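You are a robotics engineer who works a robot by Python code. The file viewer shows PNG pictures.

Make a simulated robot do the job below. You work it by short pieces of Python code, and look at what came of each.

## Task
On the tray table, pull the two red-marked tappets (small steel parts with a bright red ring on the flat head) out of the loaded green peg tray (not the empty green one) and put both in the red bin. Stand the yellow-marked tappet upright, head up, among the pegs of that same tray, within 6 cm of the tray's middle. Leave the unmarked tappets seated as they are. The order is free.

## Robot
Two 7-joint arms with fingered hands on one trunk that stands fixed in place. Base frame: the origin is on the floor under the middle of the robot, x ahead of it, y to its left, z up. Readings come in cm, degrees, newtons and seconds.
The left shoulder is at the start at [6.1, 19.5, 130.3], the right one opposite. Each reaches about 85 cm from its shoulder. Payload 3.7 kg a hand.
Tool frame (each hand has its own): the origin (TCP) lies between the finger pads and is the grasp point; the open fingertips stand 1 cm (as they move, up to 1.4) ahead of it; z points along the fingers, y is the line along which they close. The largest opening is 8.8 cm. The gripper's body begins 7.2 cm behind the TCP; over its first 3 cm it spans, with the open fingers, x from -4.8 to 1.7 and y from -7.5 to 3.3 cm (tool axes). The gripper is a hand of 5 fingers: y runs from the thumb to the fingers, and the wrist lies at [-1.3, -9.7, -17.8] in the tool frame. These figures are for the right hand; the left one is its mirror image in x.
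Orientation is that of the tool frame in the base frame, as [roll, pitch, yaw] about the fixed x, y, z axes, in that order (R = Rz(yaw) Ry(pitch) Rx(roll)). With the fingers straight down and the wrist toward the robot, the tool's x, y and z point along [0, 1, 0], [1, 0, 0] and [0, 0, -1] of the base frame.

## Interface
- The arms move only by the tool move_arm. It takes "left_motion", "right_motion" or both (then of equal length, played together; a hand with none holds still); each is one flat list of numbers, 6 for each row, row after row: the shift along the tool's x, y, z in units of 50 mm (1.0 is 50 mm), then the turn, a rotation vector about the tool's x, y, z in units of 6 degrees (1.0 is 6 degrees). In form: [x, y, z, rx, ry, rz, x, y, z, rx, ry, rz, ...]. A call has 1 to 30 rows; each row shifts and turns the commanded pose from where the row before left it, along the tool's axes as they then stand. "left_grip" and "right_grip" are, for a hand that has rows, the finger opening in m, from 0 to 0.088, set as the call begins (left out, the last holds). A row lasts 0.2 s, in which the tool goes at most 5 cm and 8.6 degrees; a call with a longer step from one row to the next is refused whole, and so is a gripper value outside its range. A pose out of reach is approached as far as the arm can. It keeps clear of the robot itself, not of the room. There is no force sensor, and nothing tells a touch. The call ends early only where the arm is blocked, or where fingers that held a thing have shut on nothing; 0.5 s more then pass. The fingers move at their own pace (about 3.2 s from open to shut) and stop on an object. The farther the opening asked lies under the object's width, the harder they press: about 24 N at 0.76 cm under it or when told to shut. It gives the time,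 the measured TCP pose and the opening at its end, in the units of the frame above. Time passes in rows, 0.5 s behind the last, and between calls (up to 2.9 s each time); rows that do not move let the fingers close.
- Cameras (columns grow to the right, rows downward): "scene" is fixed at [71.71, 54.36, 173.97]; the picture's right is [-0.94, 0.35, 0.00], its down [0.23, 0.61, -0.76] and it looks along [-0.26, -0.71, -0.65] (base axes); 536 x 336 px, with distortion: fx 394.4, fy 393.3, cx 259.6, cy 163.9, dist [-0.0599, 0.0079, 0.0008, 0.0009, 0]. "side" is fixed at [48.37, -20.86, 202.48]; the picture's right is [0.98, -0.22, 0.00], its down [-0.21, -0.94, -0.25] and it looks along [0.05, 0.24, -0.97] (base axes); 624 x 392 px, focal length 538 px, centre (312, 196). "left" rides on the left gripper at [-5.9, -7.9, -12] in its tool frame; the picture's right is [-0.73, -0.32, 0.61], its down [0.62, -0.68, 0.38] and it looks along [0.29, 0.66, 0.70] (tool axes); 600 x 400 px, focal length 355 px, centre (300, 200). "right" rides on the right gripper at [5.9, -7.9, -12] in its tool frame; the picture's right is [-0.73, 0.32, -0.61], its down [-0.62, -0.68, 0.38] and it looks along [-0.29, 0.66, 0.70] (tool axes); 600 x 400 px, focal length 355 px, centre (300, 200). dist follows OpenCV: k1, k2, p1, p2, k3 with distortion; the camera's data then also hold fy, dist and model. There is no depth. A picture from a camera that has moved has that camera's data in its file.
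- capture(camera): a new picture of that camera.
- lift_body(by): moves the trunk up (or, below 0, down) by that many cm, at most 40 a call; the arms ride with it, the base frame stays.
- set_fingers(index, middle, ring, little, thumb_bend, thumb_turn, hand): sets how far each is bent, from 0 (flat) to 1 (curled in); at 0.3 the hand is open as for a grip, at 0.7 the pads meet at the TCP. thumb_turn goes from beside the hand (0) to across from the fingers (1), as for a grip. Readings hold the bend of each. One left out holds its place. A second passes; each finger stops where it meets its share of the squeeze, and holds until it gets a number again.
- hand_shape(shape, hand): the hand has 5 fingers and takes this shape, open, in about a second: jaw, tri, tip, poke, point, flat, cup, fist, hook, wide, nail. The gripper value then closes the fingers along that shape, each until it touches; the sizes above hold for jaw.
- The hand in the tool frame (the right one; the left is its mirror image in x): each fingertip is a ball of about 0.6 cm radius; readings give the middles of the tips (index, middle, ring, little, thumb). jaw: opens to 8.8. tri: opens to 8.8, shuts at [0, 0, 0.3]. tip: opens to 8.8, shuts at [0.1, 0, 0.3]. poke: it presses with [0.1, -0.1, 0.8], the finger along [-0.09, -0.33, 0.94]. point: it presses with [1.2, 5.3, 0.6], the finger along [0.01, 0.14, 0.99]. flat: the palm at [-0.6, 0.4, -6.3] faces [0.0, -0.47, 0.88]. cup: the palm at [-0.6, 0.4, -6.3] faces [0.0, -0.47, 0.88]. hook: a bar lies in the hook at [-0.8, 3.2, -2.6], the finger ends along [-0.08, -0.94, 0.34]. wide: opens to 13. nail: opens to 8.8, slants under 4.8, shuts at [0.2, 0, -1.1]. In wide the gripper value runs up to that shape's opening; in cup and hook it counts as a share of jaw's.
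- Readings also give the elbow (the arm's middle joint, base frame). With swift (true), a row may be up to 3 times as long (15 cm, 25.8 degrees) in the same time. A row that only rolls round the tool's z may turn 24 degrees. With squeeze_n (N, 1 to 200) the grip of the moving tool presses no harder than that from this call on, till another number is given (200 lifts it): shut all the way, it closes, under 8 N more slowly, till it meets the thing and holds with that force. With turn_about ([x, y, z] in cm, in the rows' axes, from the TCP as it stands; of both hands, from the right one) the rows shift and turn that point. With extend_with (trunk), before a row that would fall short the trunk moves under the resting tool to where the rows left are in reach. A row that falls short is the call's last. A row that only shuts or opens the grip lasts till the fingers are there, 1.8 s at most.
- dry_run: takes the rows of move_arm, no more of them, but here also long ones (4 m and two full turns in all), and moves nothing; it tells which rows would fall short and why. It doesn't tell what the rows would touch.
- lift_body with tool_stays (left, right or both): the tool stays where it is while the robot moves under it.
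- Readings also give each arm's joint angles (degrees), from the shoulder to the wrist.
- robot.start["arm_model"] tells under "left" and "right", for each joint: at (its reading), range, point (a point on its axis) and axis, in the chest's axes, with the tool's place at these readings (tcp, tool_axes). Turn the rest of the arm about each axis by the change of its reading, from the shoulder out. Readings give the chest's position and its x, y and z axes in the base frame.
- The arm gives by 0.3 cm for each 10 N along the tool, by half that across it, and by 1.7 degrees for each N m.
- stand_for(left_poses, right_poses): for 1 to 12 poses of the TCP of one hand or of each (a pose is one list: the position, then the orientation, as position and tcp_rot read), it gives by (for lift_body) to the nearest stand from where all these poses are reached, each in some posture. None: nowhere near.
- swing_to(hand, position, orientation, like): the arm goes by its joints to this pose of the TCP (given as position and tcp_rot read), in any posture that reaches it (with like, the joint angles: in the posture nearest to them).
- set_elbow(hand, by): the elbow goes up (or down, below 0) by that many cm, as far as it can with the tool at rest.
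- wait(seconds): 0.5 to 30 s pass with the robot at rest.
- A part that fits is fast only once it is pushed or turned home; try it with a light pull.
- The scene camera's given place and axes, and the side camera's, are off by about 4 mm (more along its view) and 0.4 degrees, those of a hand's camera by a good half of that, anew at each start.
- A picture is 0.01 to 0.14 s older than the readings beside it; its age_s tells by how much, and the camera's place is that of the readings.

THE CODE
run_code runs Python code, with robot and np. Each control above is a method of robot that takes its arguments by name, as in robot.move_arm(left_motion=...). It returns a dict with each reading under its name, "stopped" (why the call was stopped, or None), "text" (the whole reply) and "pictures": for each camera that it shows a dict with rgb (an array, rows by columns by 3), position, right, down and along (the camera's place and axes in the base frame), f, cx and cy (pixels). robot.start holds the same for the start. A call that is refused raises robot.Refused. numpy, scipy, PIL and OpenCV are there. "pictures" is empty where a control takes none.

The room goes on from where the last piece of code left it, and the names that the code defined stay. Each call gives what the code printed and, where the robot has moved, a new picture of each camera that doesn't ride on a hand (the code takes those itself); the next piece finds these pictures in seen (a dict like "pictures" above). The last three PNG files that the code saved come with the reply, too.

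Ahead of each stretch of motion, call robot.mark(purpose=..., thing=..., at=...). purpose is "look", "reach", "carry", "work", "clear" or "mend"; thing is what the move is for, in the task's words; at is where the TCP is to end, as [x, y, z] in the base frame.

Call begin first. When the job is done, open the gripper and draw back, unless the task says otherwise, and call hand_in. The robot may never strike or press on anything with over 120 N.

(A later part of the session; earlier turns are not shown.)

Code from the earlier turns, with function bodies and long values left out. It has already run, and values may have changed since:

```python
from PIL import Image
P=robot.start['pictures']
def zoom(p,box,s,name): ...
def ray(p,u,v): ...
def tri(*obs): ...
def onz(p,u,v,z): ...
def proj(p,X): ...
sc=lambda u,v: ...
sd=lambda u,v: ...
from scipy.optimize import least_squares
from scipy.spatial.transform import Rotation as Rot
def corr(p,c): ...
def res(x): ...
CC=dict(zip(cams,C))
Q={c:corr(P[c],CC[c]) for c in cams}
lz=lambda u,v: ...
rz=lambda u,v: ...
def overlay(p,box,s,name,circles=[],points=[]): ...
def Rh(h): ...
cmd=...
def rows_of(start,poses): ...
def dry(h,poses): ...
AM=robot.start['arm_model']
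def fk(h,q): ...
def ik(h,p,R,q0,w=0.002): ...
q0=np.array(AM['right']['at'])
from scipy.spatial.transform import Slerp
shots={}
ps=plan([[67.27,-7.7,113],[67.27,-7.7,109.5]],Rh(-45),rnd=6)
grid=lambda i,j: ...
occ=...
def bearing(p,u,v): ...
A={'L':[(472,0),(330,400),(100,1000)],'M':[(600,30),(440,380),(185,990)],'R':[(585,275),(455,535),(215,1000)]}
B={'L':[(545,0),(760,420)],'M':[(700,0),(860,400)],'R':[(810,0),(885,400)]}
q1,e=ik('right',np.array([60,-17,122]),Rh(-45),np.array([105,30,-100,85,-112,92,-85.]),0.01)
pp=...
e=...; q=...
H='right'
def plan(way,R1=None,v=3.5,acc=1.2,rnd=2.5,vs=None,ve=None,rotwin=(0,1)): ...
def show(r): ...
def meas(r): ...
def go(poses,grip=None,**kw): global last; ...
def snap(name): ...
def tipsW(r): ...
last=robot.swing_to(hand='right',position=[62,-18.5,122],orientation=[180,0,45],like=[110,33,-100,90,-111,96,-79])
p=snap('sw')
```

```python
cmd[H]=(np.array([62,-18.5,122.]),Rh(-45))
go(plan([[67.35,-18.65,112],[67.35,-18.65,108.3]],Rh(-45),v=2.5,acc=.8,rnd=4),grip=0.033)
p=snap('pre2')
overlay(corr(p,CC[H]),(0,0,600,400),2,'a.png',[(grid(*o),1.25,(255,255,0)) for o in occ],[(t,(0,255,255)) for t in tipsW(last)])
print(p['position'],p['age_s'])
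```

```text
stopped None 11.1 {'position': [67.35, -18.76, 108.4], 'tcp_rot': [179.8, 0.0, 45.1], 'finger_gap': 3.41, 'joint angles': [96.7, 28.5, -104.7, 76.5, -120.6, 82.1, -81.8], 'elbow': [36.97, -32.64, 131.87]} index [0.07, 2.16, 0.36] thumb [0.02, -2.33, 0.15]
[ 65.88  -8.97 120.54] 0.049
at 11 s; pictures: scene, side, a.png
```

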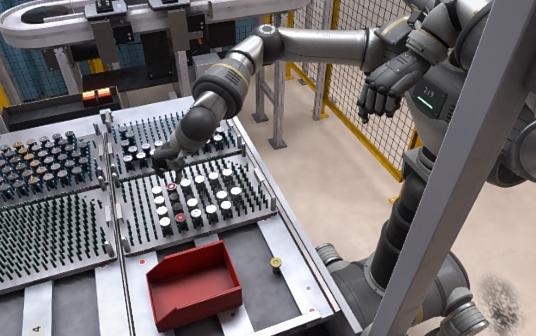

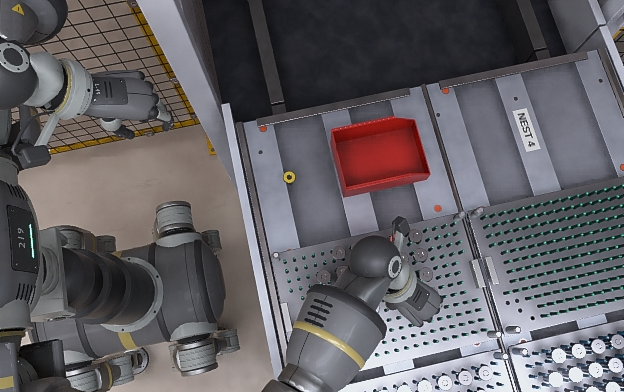

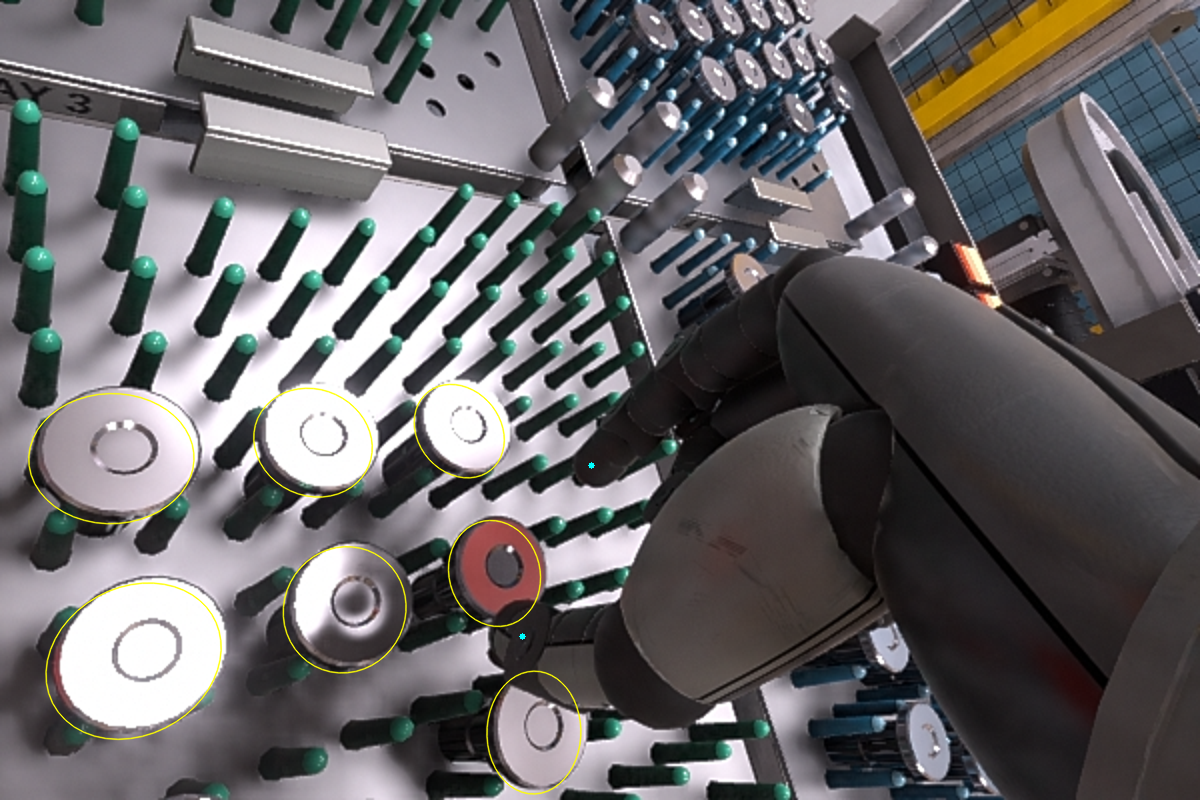

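```python
def bbox(p,c,r=1.25):
    t=np.linspace(0,2*np.pi,360);uv=proj(p,np.array(c)+r*np.c_[np.cos(t),np.sin(t),0*t])*2
    return np.r_[uv[:,0].min(),uv[:,0].max(),uv[:,1].min(),uv[:,1].max()]
peg=lambda i,j:grid(i/2+.25,j/2-.25)-[0,0,1.27]
pc=corr(p,CC[H])
bb={(1,1):(32,200,386,519),(1,2):(256,379,383,492),(1,3):(417,511,378,473),(0,1):(54,226,577,733),(0,2):(287,412,542,668)}
pg=[(26,113),(125,131),(32,185),(134,198),(223,209),(299,218),(367,228),(38,263),(144,269),(235,275),(311,280),(381,285),(45,344),(154,345),(246,345),(324,346),(394,346),(454,347),(507,348),(401,729),(472,703),(316,760),(721,750),(759,728),(680,775),(557,525),(604,515),(466,191),(513,200),(637,349)]
G=[(i,j) for i in range(-12,7) for j in range(12)]
def match(pc,pg):
    U=proj(pc,np.array([peg(*g) for g in G]))*2
    return [G[np.argmin(np.linalg.norm(U-u,axis=1))] for u in pg]
ids=match(pc,pg)
def f(x):
    r=[bbox(pc,grid(*k)+x[:3],x[4])-v for k,v in bb.items()]+[proj(pc,peg(*g)+x[:3]+[0,0,x[3]])*2-u for g,u in zip(ids,pg)]
    return np.concatenate(r)
s=least_squares(f,[0,0,0,0,1.25]);print(s.x.round(3),np.sqrt(np.mean(s.fun**2)))
zoom(p,(200,200,350,370),6,'a.png')
im=np.array(Image.open('a.png'))/255.;Image.fromarray((im**.55*255).astype(np.uint8)).save('a.png')
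```

```text
[ 0.05 -0.11  0.09  0.25  1.27] 1.2361469167653787
at 11 s; pictures: a.png
```

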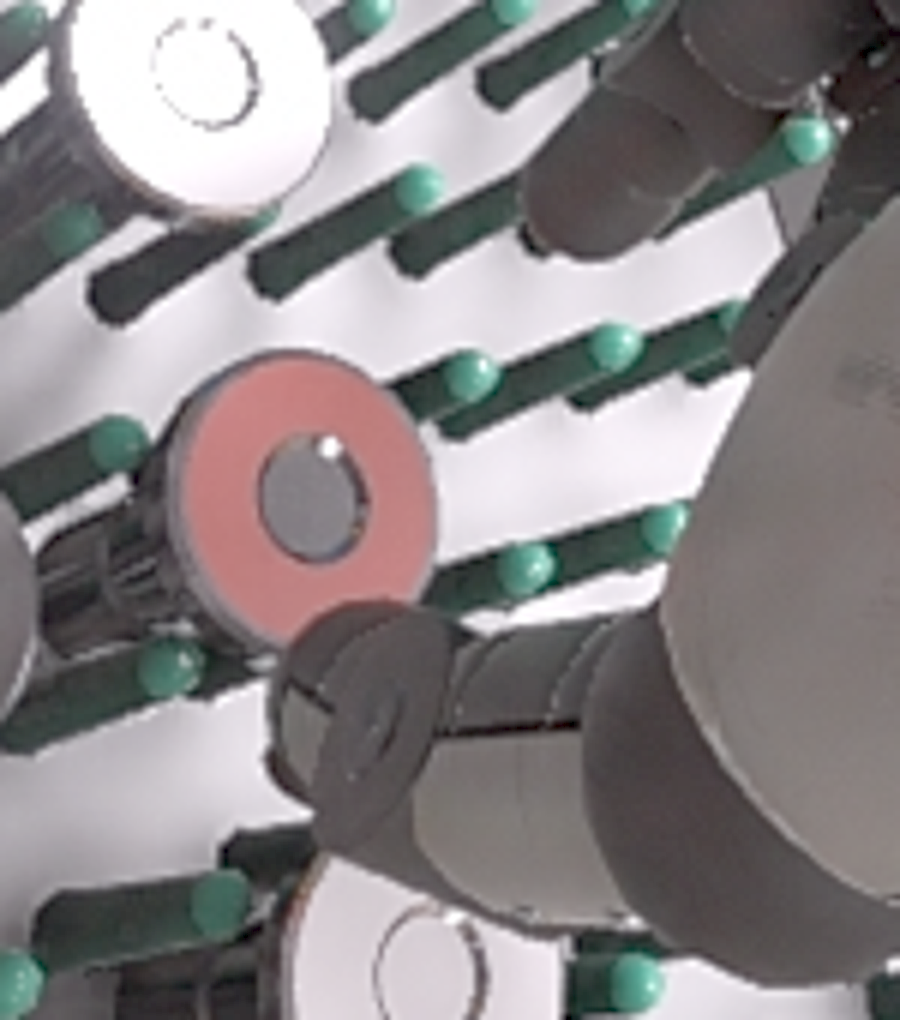

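```python
OFF=np.array([.05,-.11,.09])
go(plan([cmd[H][0]+[-.02,.03,-2.65]],v=1,acc=.5))
p=snap('at2')
def hold(n=1): return [cmd[H]]*n
def bright(name,g=.6):
    im=np.array(Image.open(name))/255.;Image.fromarray((im**g*255).astype(np.uint8)).save(name)
overlay(corr(p,CC[H]),(170,170,390,380),5,'a.png',[(grid(*o)+OFF,1.27,(255,255,0)) for o in occ],[(t,(0,255,255)) for t in tipsW(last)]);bright('a.png')
print(tipsW(last),grid(0,3)+OFF)
```

```text
stopped None 12.3 {'position': [67.38, -18.62, 105.73], 'tcp_rot': [179.8, 0.0, 45.1], 'finger_gap': 3.39, 'joint angles': [94.2, 27.7, -105.6, 75.4, -122.1, 80.1, -80.4], 'elbow': [37.34, -32.51, 130.34]} index [0.07, 2.16, 0.36] thumb [0.02, -2.33, 0.15]
[[ 68.96 -20.1  105.38]
 [ 65.74 -16.96 105.57]] [ 67.3  -18.63 105.73]
at 12 s; pictures: scene, side, a.png
```

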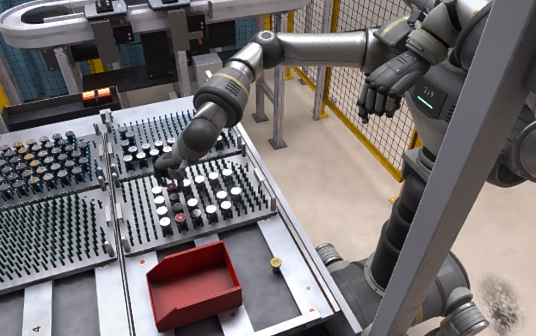

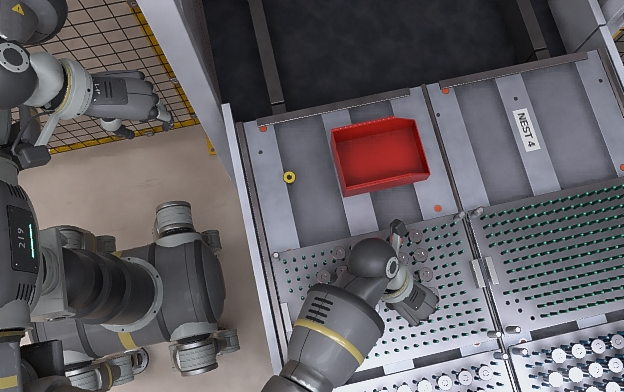

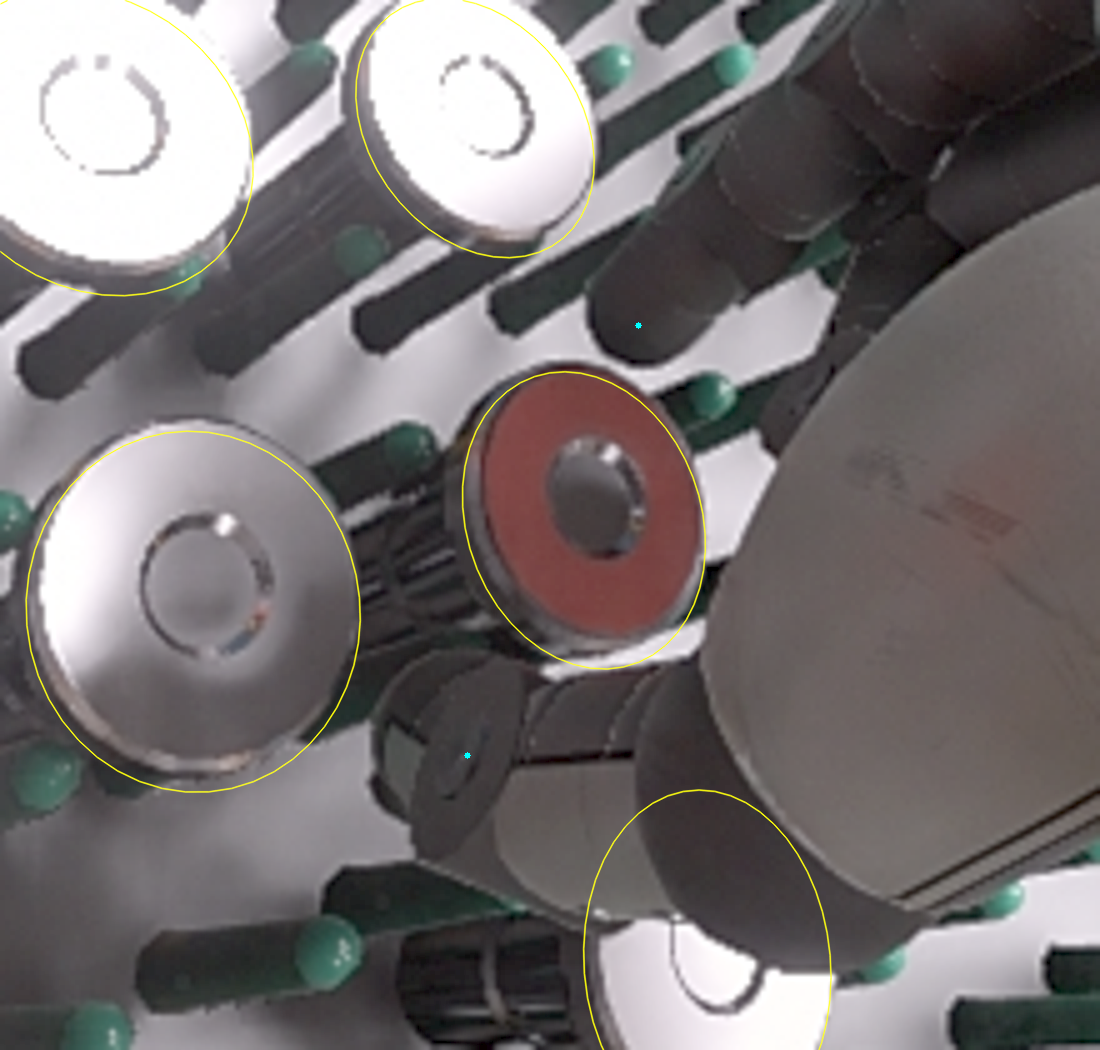

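```python
go(hold(1),grip=0.0,squeeze_n=8)
def near(name,f='a.png'):
    p=snap(name);zoom(p,(170,170,390,380),5,f);bright(f);return p
near('g2');print(last['text'][-300:])
```

```text
stopped None 13.8 {'position': [67.37, -18.63, 105.73], 'tcp_rot': [179.9, 0.0, 45.1], 'finger_gap': 2.29, 'joint angles': [94.2, 27.7, -105.6, 75.4, -122.1, 80.1, -80.4], 'elbow': [37.34, -32.51, 130.34]} index [-0.01, 1.45, 0.35] thumb [0.03, -1.77, 0.16]
2, 27.7, -105.6, 75.4, -122.1, 80.1, -80.4]
right_elbow: [37.34, -32.51, 130.34]
right joints allow a turn about the tool's z of: [60.0, -70.0]
trunk travel left (down, up): [-31.9, 9.6]
chest position: [4.16, 0.04, 130.27]
chest axes: [[0.9993, 0.0, -0.0387], [0.0, 1.0, 0.0], [0.0387, 0.0, 0.9993]]
at 14 s; pictures: scene, side, a.png
```

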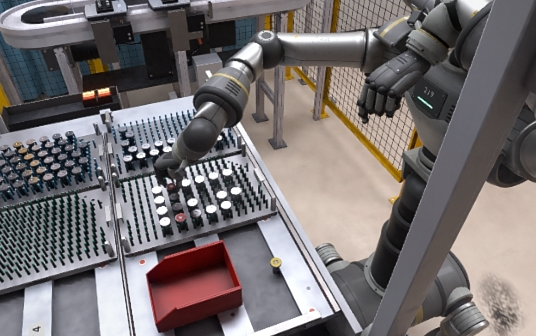

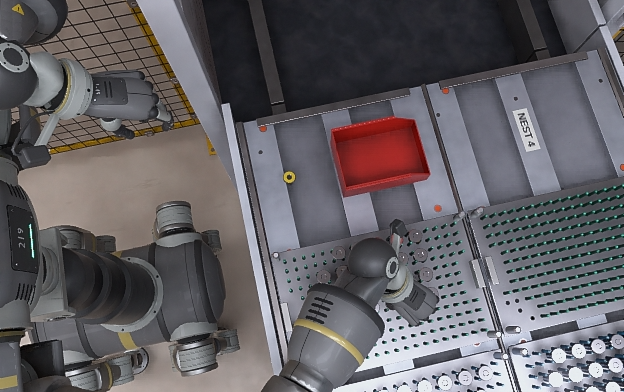

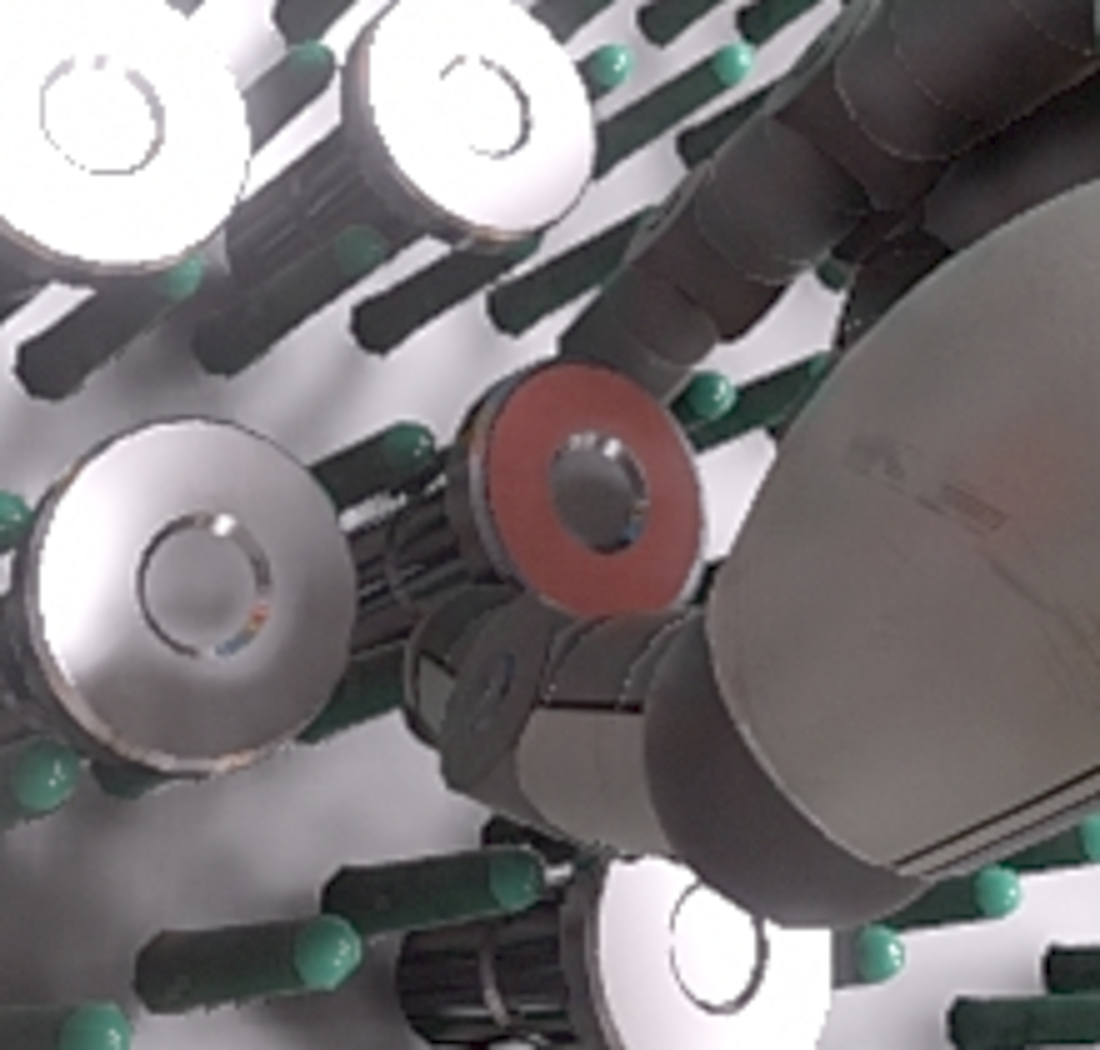

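```python
robot.mark(purpose='work',thing='first red-marked tappet, pull out of the peg tray',at=[67.3,-18.6,111.5])
go(plan([cmd[H][0]+[0,0,5.8]],v=1.6,acc=.6,vs=(2,.9)))
near('l2')
dry(H,[([67,-15,113],Rh(-40)),([66,9.3,113],Rh(-10)),([66,9.3,104.8],Rh(-10))])
# bin floor
for uv in [(345,200),(640,110),(690,290)]: pass
pl=corr(shots['pre1'][0],CC['left'])
print('bin inner floor corner',tri((pl,660/2,236/2),(Q['left'],693/2,193/2),(Q['scene'],100+250/5-.5,130+768/5-.5)))
print('bin outer bottom',tri((Q['left'],799/2,311/2),rz(206,190)))
```

```text
stopped None 15.6 {'position': [67.27, -18.64, 111.34], 'tcp_rot': [179.8, 0.0, 45.1], 'finger_gap': 2.26, 'joint angles': [99.2, 28.7, -103.5, 77.1, -118.9, 84.5, -83.3], 'elbow': [36.8, -32.91, 133.05]} index [-0.01, 1.45, 0.35] thumb [0.03, -1.77, 0.16]
right every row is in reach
right fingertips at the last pose, as now bent (base frame): [[67.5, 9.0, 104.5], [65.7, 8.6, 109.7], [65.2, 7.3, 110.3], [65.0, 6.3, 110.7], [64.3, 9.6, 104.6]] 

bin inner floor corner (array([ 76.98,   3.98, 100.98]), [np.float64(0.09879733603860348), np.float64(0.08809191814670675), np.float64(0.011852066272638847)])
bin outer bottom (array([60.6 ,  3.6 , 99.93]), [np.float64(0.018343393730468175), np.float64(0.018343393730472134)])
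at 16 s; pictures: scene, side, a.png
```

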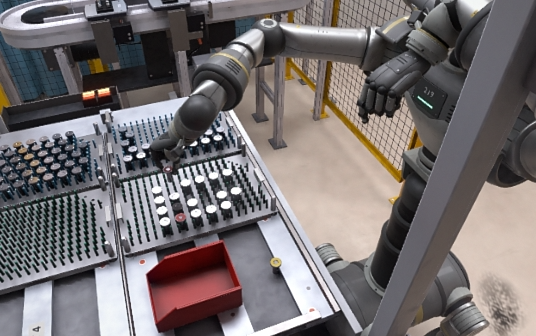

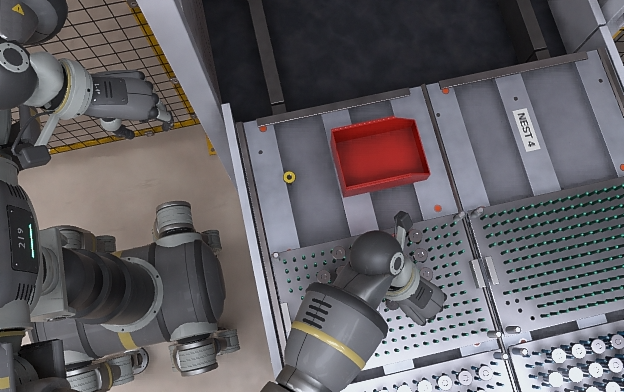

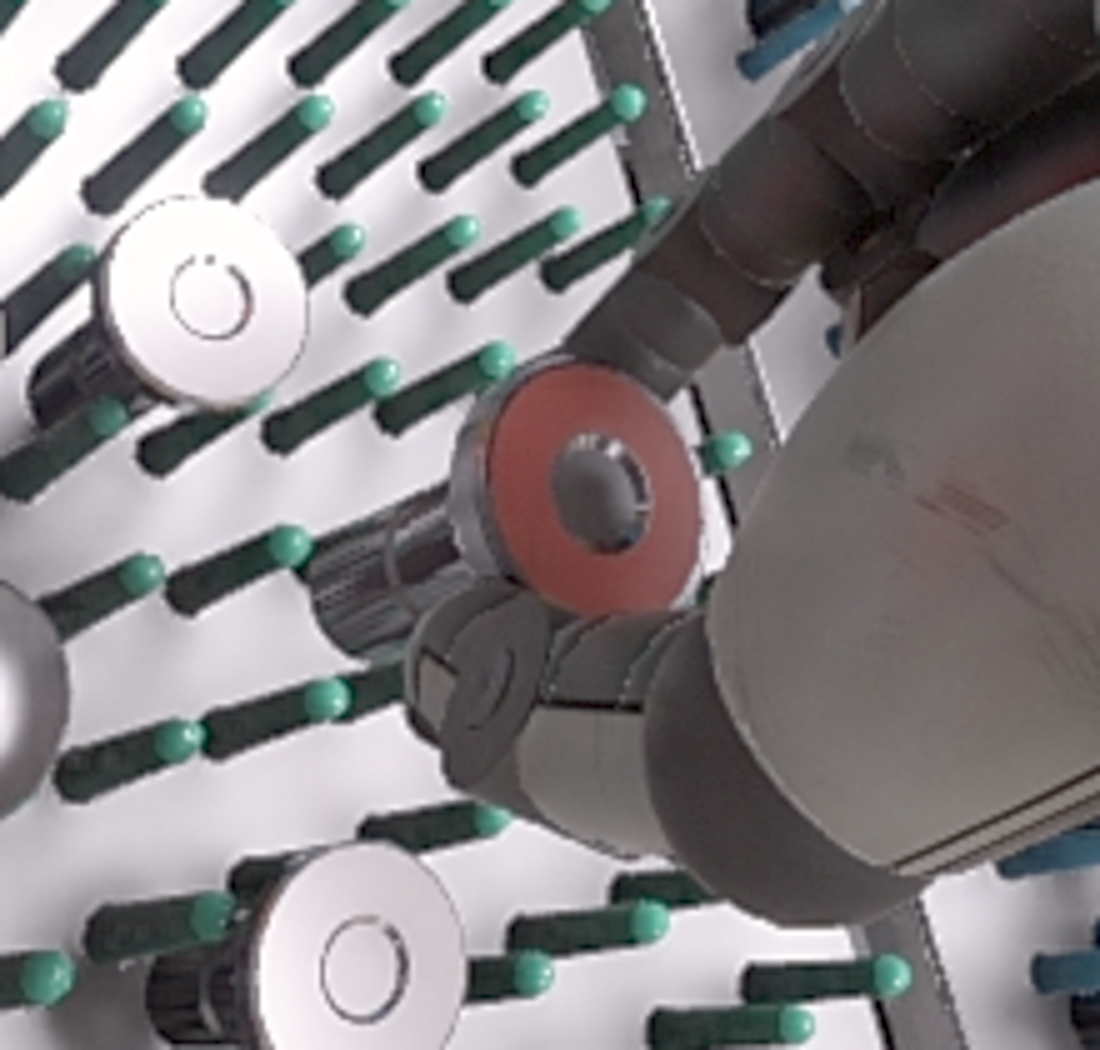

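```python
ps=plan([[67.7,-14,113.3],[70.6,10.3,113.3],[70.6,10.3,104.9]],Rh(-10),v=3.2,acc=.9,rnd=3.5,ve=(1,.8),rotwin=(0,.8))
d=dry(H,ps)
if 'every row' in d['text']:
    robot.mark(purpose='carry',thing='first red-marked tappet to the red bin',at=[70.6,10.3,104.9])
    go(ps);p=near('b2');zoom(p,(0,0,600,400),2,'b.png')
```

```text
right every row is in reach
right fingertips at the last pose, as now bent (base frame): [[72.1, 10.1, 104.6], [70.3, 9.7, 109.8], [69.9, 8.3, 110.4], [69.6, 7.3, 110.8], [68.9, 10.6, 104.7]] 

stopped None 19.1 {'position': [70.52, 10.39, 104.81], 'tcp_rot': [179.9, 0.1, 80.2], 'finger_gap': 2.26, 'joint angles': [87.2, -12.4, -99.0, 34.5, -120.6, 63.7, -112.4], 'elbow': [38.11, -9.58, 126.81]} index [-0.01, 1.45, 0.35] thumb [0.03, -1.77, 0.16]
at 19 s; pictures: scene, side, a.png, b.png
```

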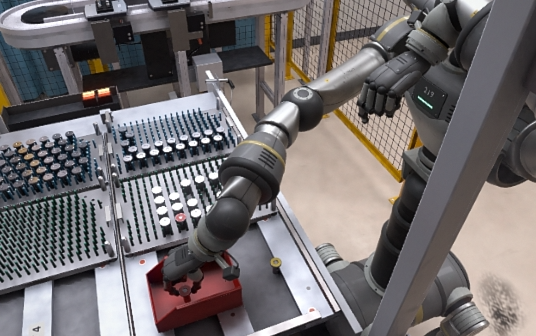

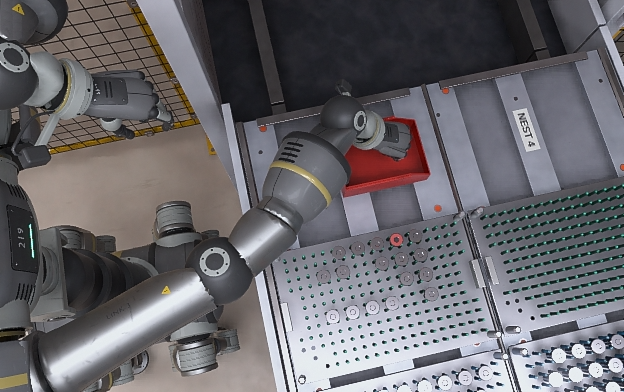

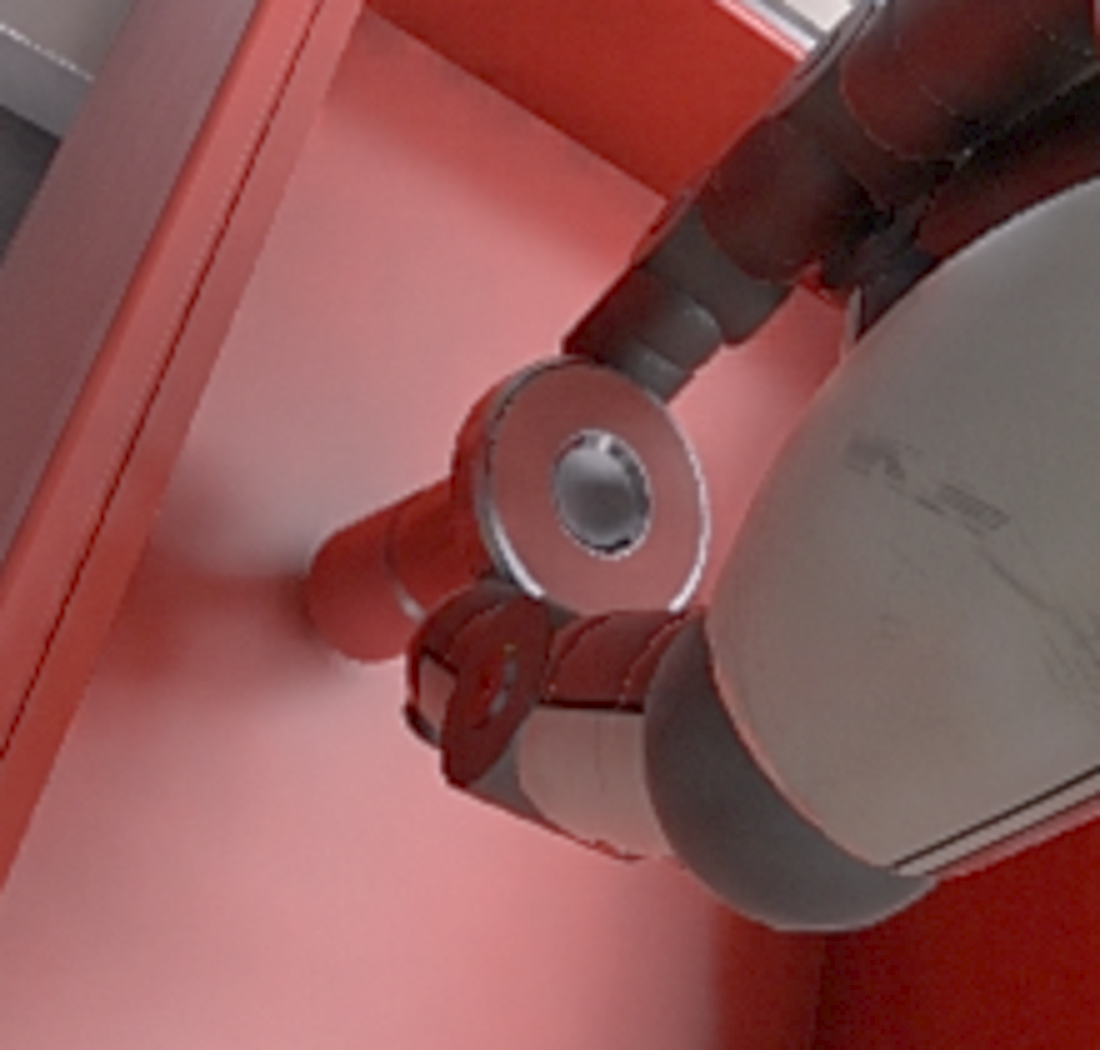

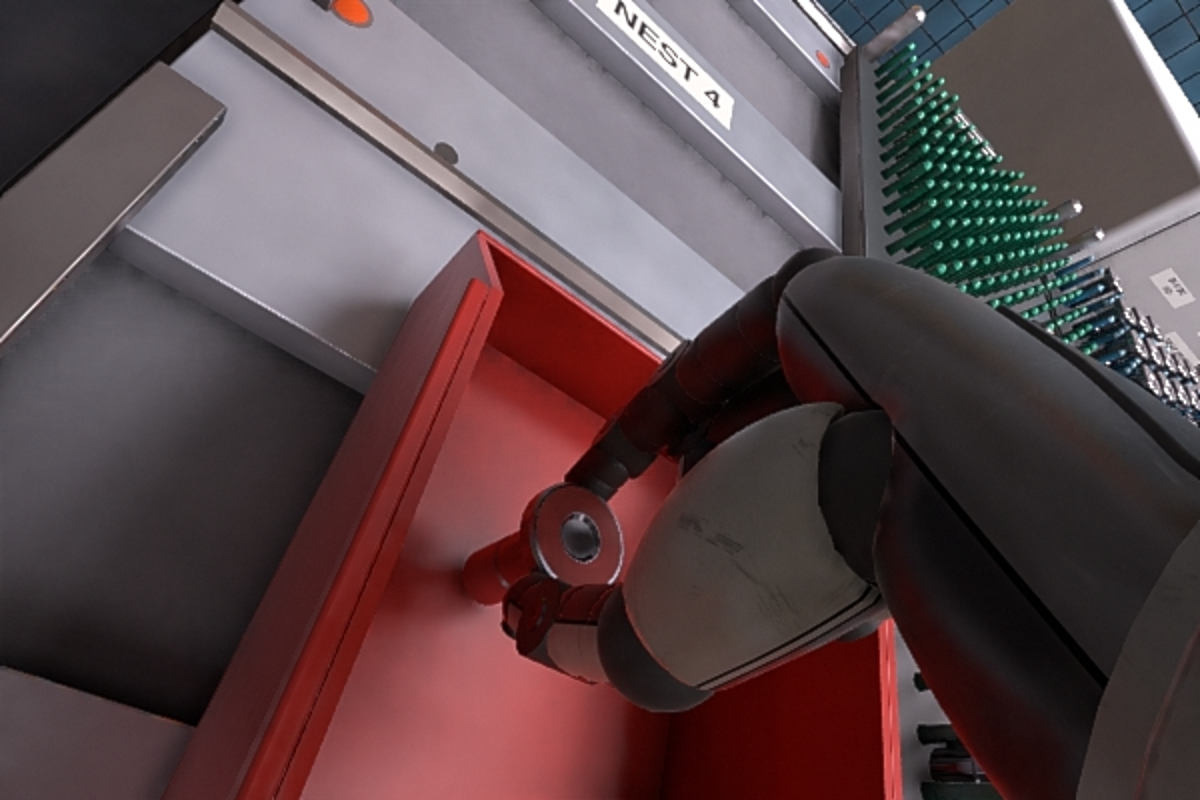

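```python
robot.mark(purpose='clear',thing='first red-marked tappet in the red bin',at=[70.6,10.3,104.9])
go(hold(1),grip=0.034);near('rel2','b.png')
assert last['right_finger_gap']>3.0
robot.mark(purpose='reach',thing='second red-marked tappet',at=[67.35,-7.8,105.7])
go(plan([[70.6,10.3,111.5],[67.35,-7.82,111.5],[67.35,-7.82,108.2]],Rh(-45),v=2.8,acc=.9,rnd=3,rotwin=(.15,.95)))
p=snap('pre1r')
overlay(corr(p,CC[H]),(0,0,600,400),2,'a.png',[(grid(*o)+OFF,1.27,(255,255,0)) for o in occ],[(t,(0,255,255)) for t in tipsW(last)])
```

```text
stopped None 20.6 {'position': [70.52, 10.4, 104.82], 'tcp_rot': [179.9, 0.0, 80.2], 'finger_gap': 3.37, 'joint angles': [87.2, -12.4, -99.1, 34.5, -120.6, 63.6, -112.4], 'elbow': [37.72, -9.42, 126.96]} index [0.06, 2.19, 0.3] thumb [-0.02, -2.26, 0.2]
stopped None 23.7 {'position': [67.21, -7.72, 108.21], 'tcp_rot': [179.9, 0.0, 44.9], 'finger_gap': 3.5, 'joint angles': [92.1, 13.8, -98.3, 67.8, -123.4, 89.1, -78.3], 'elbow': [39.12, -24.56, 129.77]} index [-0.01, 2.32, 0.25] thumb [0.0, -2.41, 0.19]
at 24 s; pictures: scene, side, b.png, a.png
```

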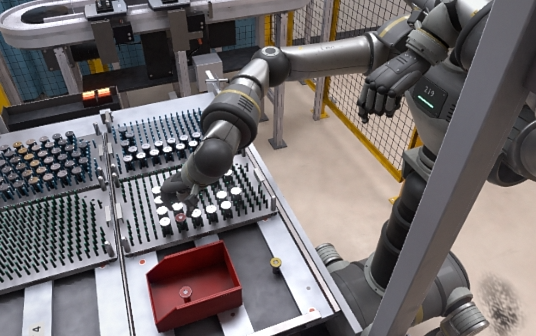

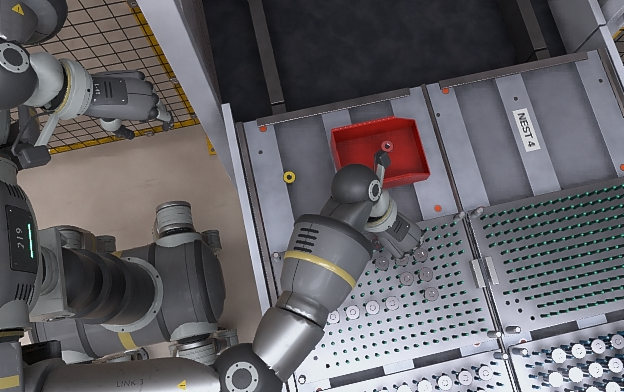

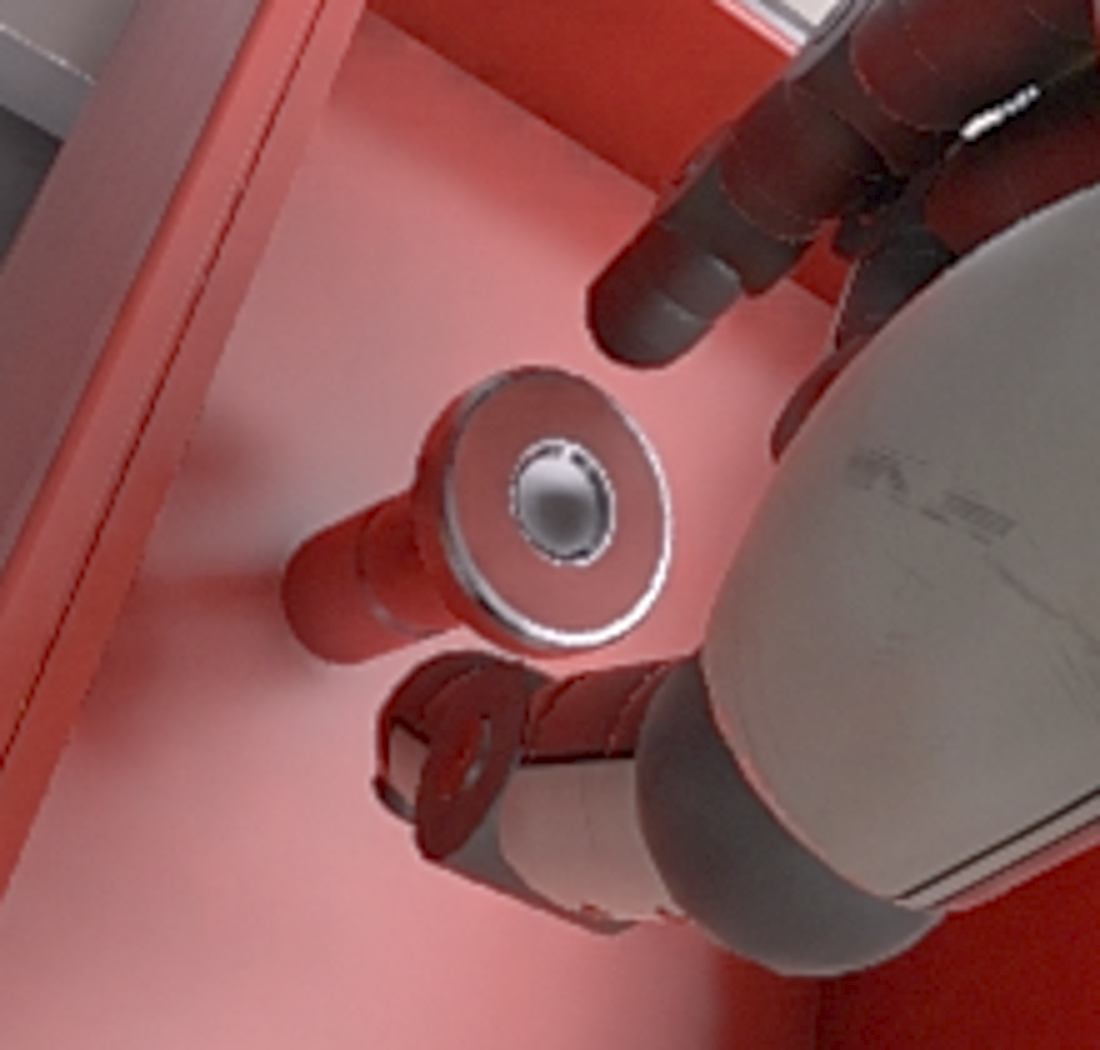

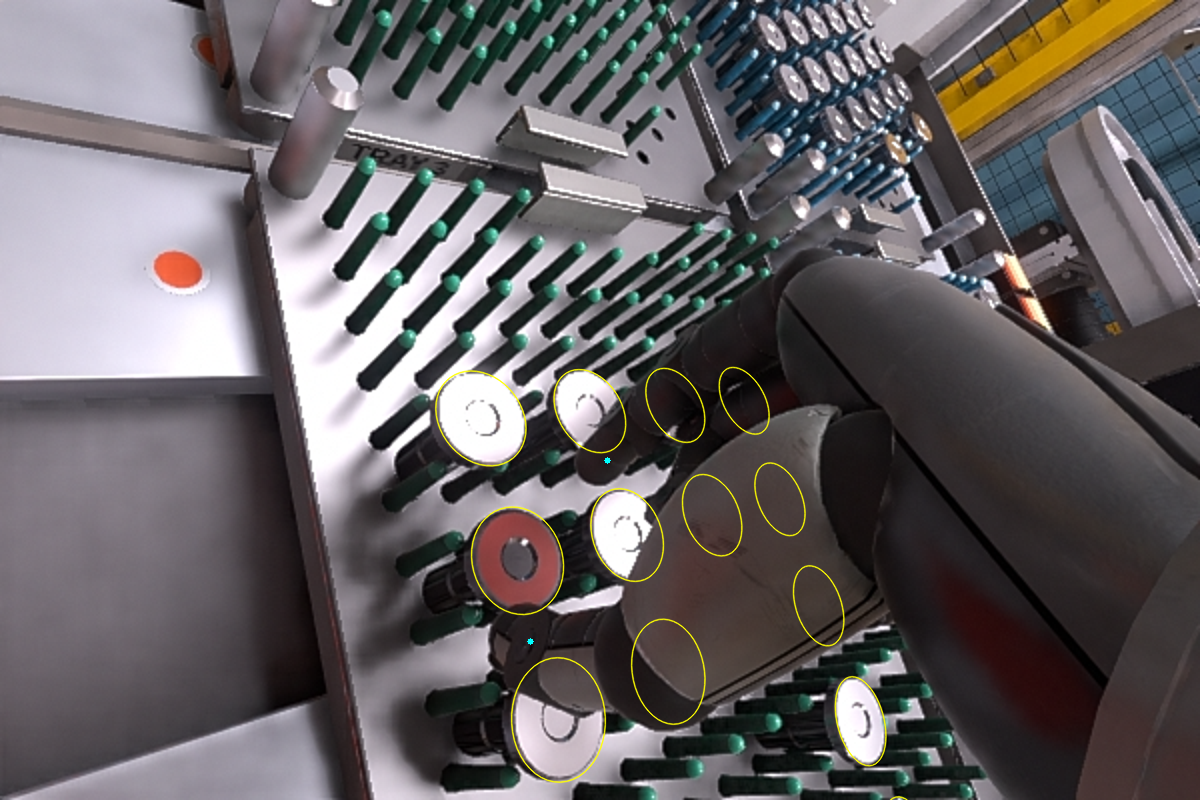

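```python
# camera in the tool frame, from the start readings
p0_,R0_=meas(robot.start);pr=P['right']
camT=dict(pr);camT['position']=R0_.inv().apply(pr['position']-p0_)
for k in ('right','down','along'): camT[k]=R0_.inv().apply(pr[k])
print(camT['position'],camT['right'],camT['down'],camT['along'])
acc_=[]
for n,(pp_,r_) in shots.items():
    if n=='pre1':continue
    a,R=meas(r_);acc_.append([R.inv().apply(pp_['position']-a)]+[R.inv().apply(pp_[k]) for k in ('right','down','along')]);print(n,acc_[-1][0])
acc_=np.median(acc_,axis=0)
for i,k in enumerate(('position','right','down','along')):camT[k]=acc_[i]
def tcp_of(p):
    A=np.array([p[k] for k in ('right','down','along')]).T;B=np.array([camT[k] for k in ('right','down','along')]).T
    R=Rot.from_matrix(A@B.T);return p['position']-R.apply(camT['position']),R
for n in ('pre2','at2','g2','pre1r'): print(n,tcp_of(shots[n][0])[0],tcp_of(shots[n][0])[1].as_euler('xyz',degrees=True))
peg=lambda i,j:grid(i/2+.25,j/2-.25)-[0,0,1.02]
pc=corr(p,CC[H])
bb={(1,0):(438,526,371,462),(0,0):(473,563,507,612)}
pg=[(367,165),(424,177),(477,187),(523,196),(380,221),(438,229),(490,236),(536,243),(578,248),(616,254),(394,278),(452,283),(504,287),(551,291),(593,296),(407,338),(466,340),(519,341),(567,343),(608,344),(489,693),(508,776),(691,767),(736,743),(772,723),(822,755),(769,787)]
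ids=match(pc,pg)
s=least_squares(lambda x:f(np.r_[x,0,1.27]),OFF);print(s.x.round(3),np.sqrt(np.mean(s.fun**2)))
print('r1 - tcp',grid(0,0)+s.x-tcp_of(p)[0],' r2 - tcp before',grid(0,3)+OFF-tcp_of(shots['pre2'][0])[0])
```

```text
[  5.95  -8.02 -12.16] [-0.73  0.32 -0.61] [-0.62 -0.68  0.38] [-0.29  0.66  0.7 ]
sw [  5.85  -7.98 -11.96]
pre2 [  5.9   -7.91 -12.17]
at2 [  6.    -7.82 -12.14]
g2 [  6.    -7.84 -12.13]
l2 [  5.85  -7.92 -12.11]
b2 [  5.83  -8.01 -12.03]
rel2 [  5.83  -8.03 -12.02]
pre1r [  5.95  -7.92 -11.93]
pre2 [ 67.35 -18.76 108.5 ] [179.79   0.05  45.01]
at2 [ 67.52 -18.59 105.79] [179.87   0.01  45.11]
g2 [ 67.52 -18.59 105.79] [179.9   -0.02  45.1 ]
pre1r [ 67.29  -7.68 108.08] [179.87   0.    45.  ]
[ 0.1  -0.19 -0.14] 3.3588441397325726
r1 - tcp [ 0.06 -0.21 -2.58]  r2 - tcp before [-0.05  0.13 -2.77]
at 24 s; pictures: none, as the robot has not moved
```

```python
print(ids);print(s.fun.reshape(-1,2).T)
s=least_squares(lambda x:f(np.r_[x,0,1.27]),OFF,loss='cauchy');print(s.x.round(3),np.median(abs(s.fun)))
print('r1 - tcp',grid(0,0)+s.x-tcp_of(p)[0])
s2=least_squares(lambda x:bbox(pc,grid(0,0)+np.r_[x,s.x[2]],1.27)-bb[(0,0)],[0,0]);print(s2.x,s2.fun)
```

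```text
[(6, 0), (6, 1), (6, 2), (6, 3), (5, 0), (5, 1), (5, 2), (5, 3), (5, 4), (5, 5), (4, 0), (4, 1), (4, 2), (4, 3), (4, 4), (3, 0), (3, 1), (3, 2), (3, 3), (3, 4), (-2, 0), (-3, 0), (-4, 3), (-4, 4), (-4, 5), (-5, 6), (-5, 5)]
[[-4.42  1.45 -4.34 -0.23 -0.38  0.22 -1.35 -1.15 -0.46 -0.32 -0.54 -0.14 -0.31 -0.41 -0.91 -0.25 -0.14 -0.55 -0.65  0.31  0.48 -0.11 -1.36 -0.41
   1.52  2.07  1.71 -2.16 -1.66  1.51 22.34]
 [-3.21  4.12 -3.3   0.73  2.22  1.02  0.66  0.32  0.78  0.66  0.68 -0.03  0.64 -0.22  0.98  0.65  0.81  0.52 -1.14  1.02  0.17  0.18 -0.91 -1.1
  -2.68 -3.11 -1.92 -2.14 -3.64  4.49 -4.47]]
[ 0.06 -0.14 -0.06] 0.5365758626750221
r1 - tcp [ 0.03 -0.16 -2.49]
[ 0.08 -0.24] [-0.38  0.52 -0.63  0.54]
at 24 s; pictures: none, as the robot has not moved
```

```python
go(plan([cmd[H][0]+[.05,-.17,-1.0],cmd[H][0]+[.05,-.17,-2.48]],v=1,acc=.5))
p=near('at1');print(tcp_of(p)[0])
```

```text
stopped None 25.1 {'position': [67.34, -7.87, 105.52], 'tcp_rot': [179.9, 0.0, 44.9], 'finger_gap': 3.5, 'joint angles': [89.9, 13.5, -99.4, 66.7, -124.7, 87.0, -77.4], 'elbow': [39.32, -24.22, 128.64]} index [-0.01, 2.32, 0.25] thumb [0.0, -2.41, 0.19]
[ 67.47  -7.74 105.56]
at 25 s; pictures: scene, side, a.png
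```

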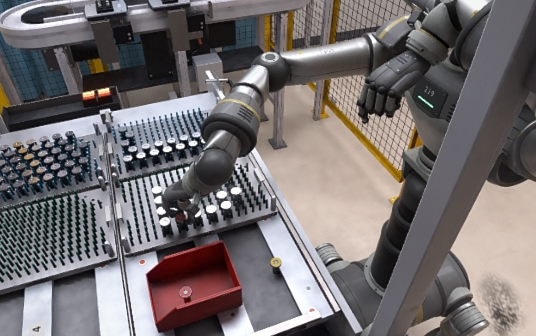

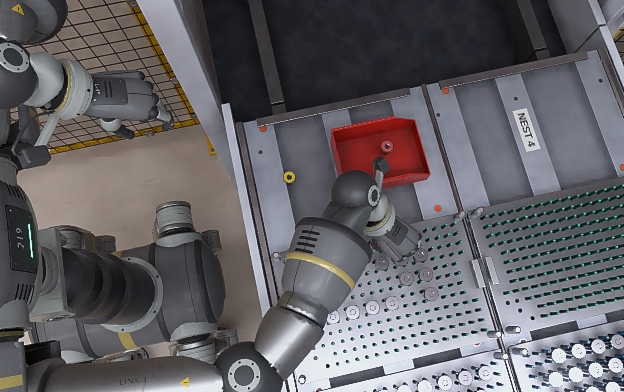

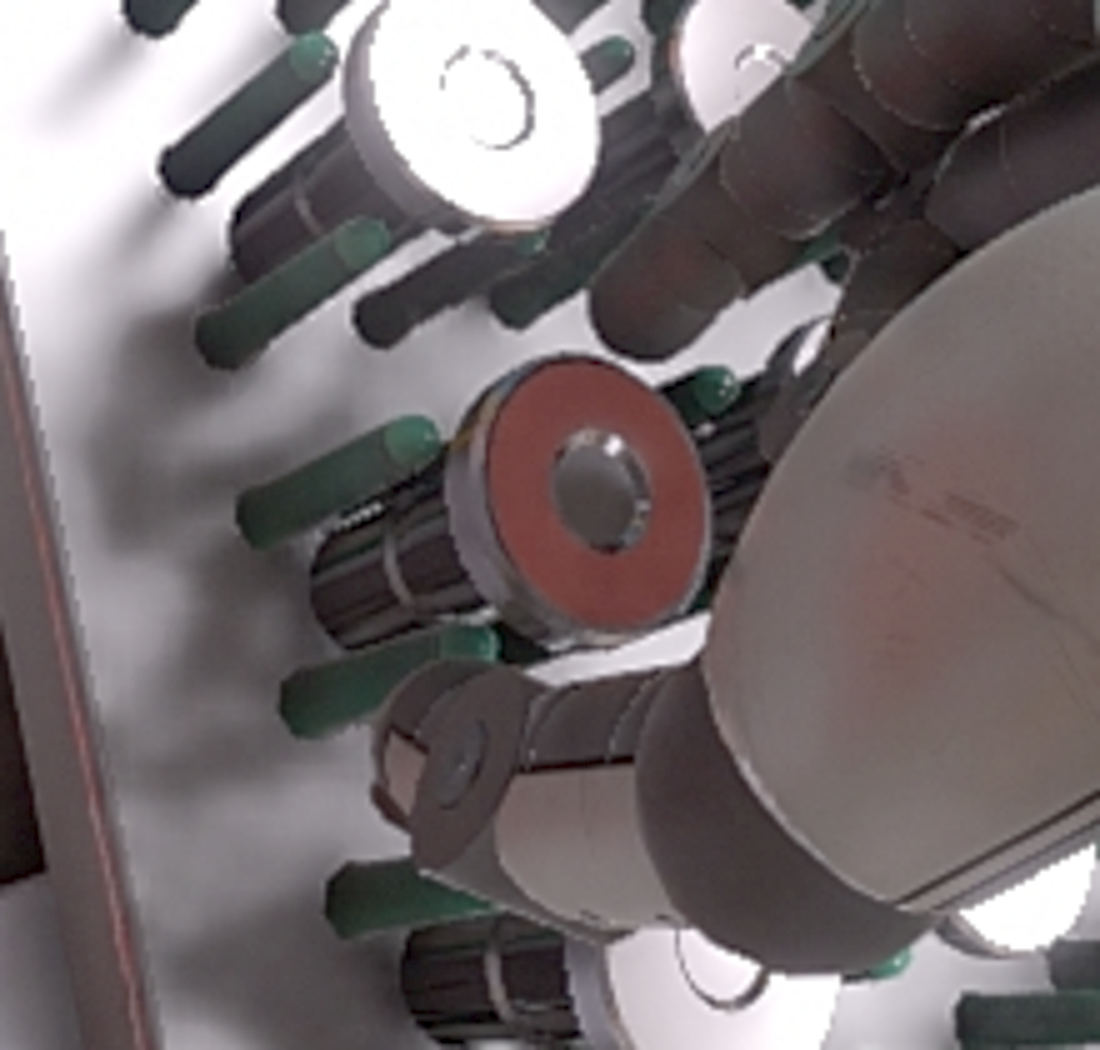

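```python
go(hold(1),grip=0.0,squeeze_n=8);near('g1','b.png')
assert 2.0<last['right_finger_gap']<2.6
robot.mark(purpose='work',thing='second red-marked tappet, pull out of the peg tray',at=[67.4,-7.9,112])
go(plan([cmd[H][0]+[0,0,6.3]],v=1.6,acc=.6,vs=(2,.9)))
near('l1');
```

```text
stopped None 26.6 {'position': [67.18, -7.78, 105.69], 'tcp_rot': [179.9, 0.0, 44.9], 'finger_gap': 2.29, 'joint angles': [89.9, 13.5, -99.4, 66.7, -124.7, 87.0, -77.4], 'elbow': [39.32, -24.22, 128.64]} index [0.1, 1.5, 0.26] thumb [-0.02, -1.65, 0.2]
stopped None 28.6 {'position': [67.32, -7.84, 111.97], 'tcp_rot': [179.9, 0.0, 44.9], 'finger_gap': 1.63, 'joint angles': [95.5, 14.4, -97.1, 68.4, -121.2, 91.4, -80.3], 'elbow': [38.78, -24.79, 131.97]} index [0.11, 0.92, 0.12] thumb [0.09, -1.22, 0.15]
at 29 s; pictures: scene, side, b.png, a.png
```

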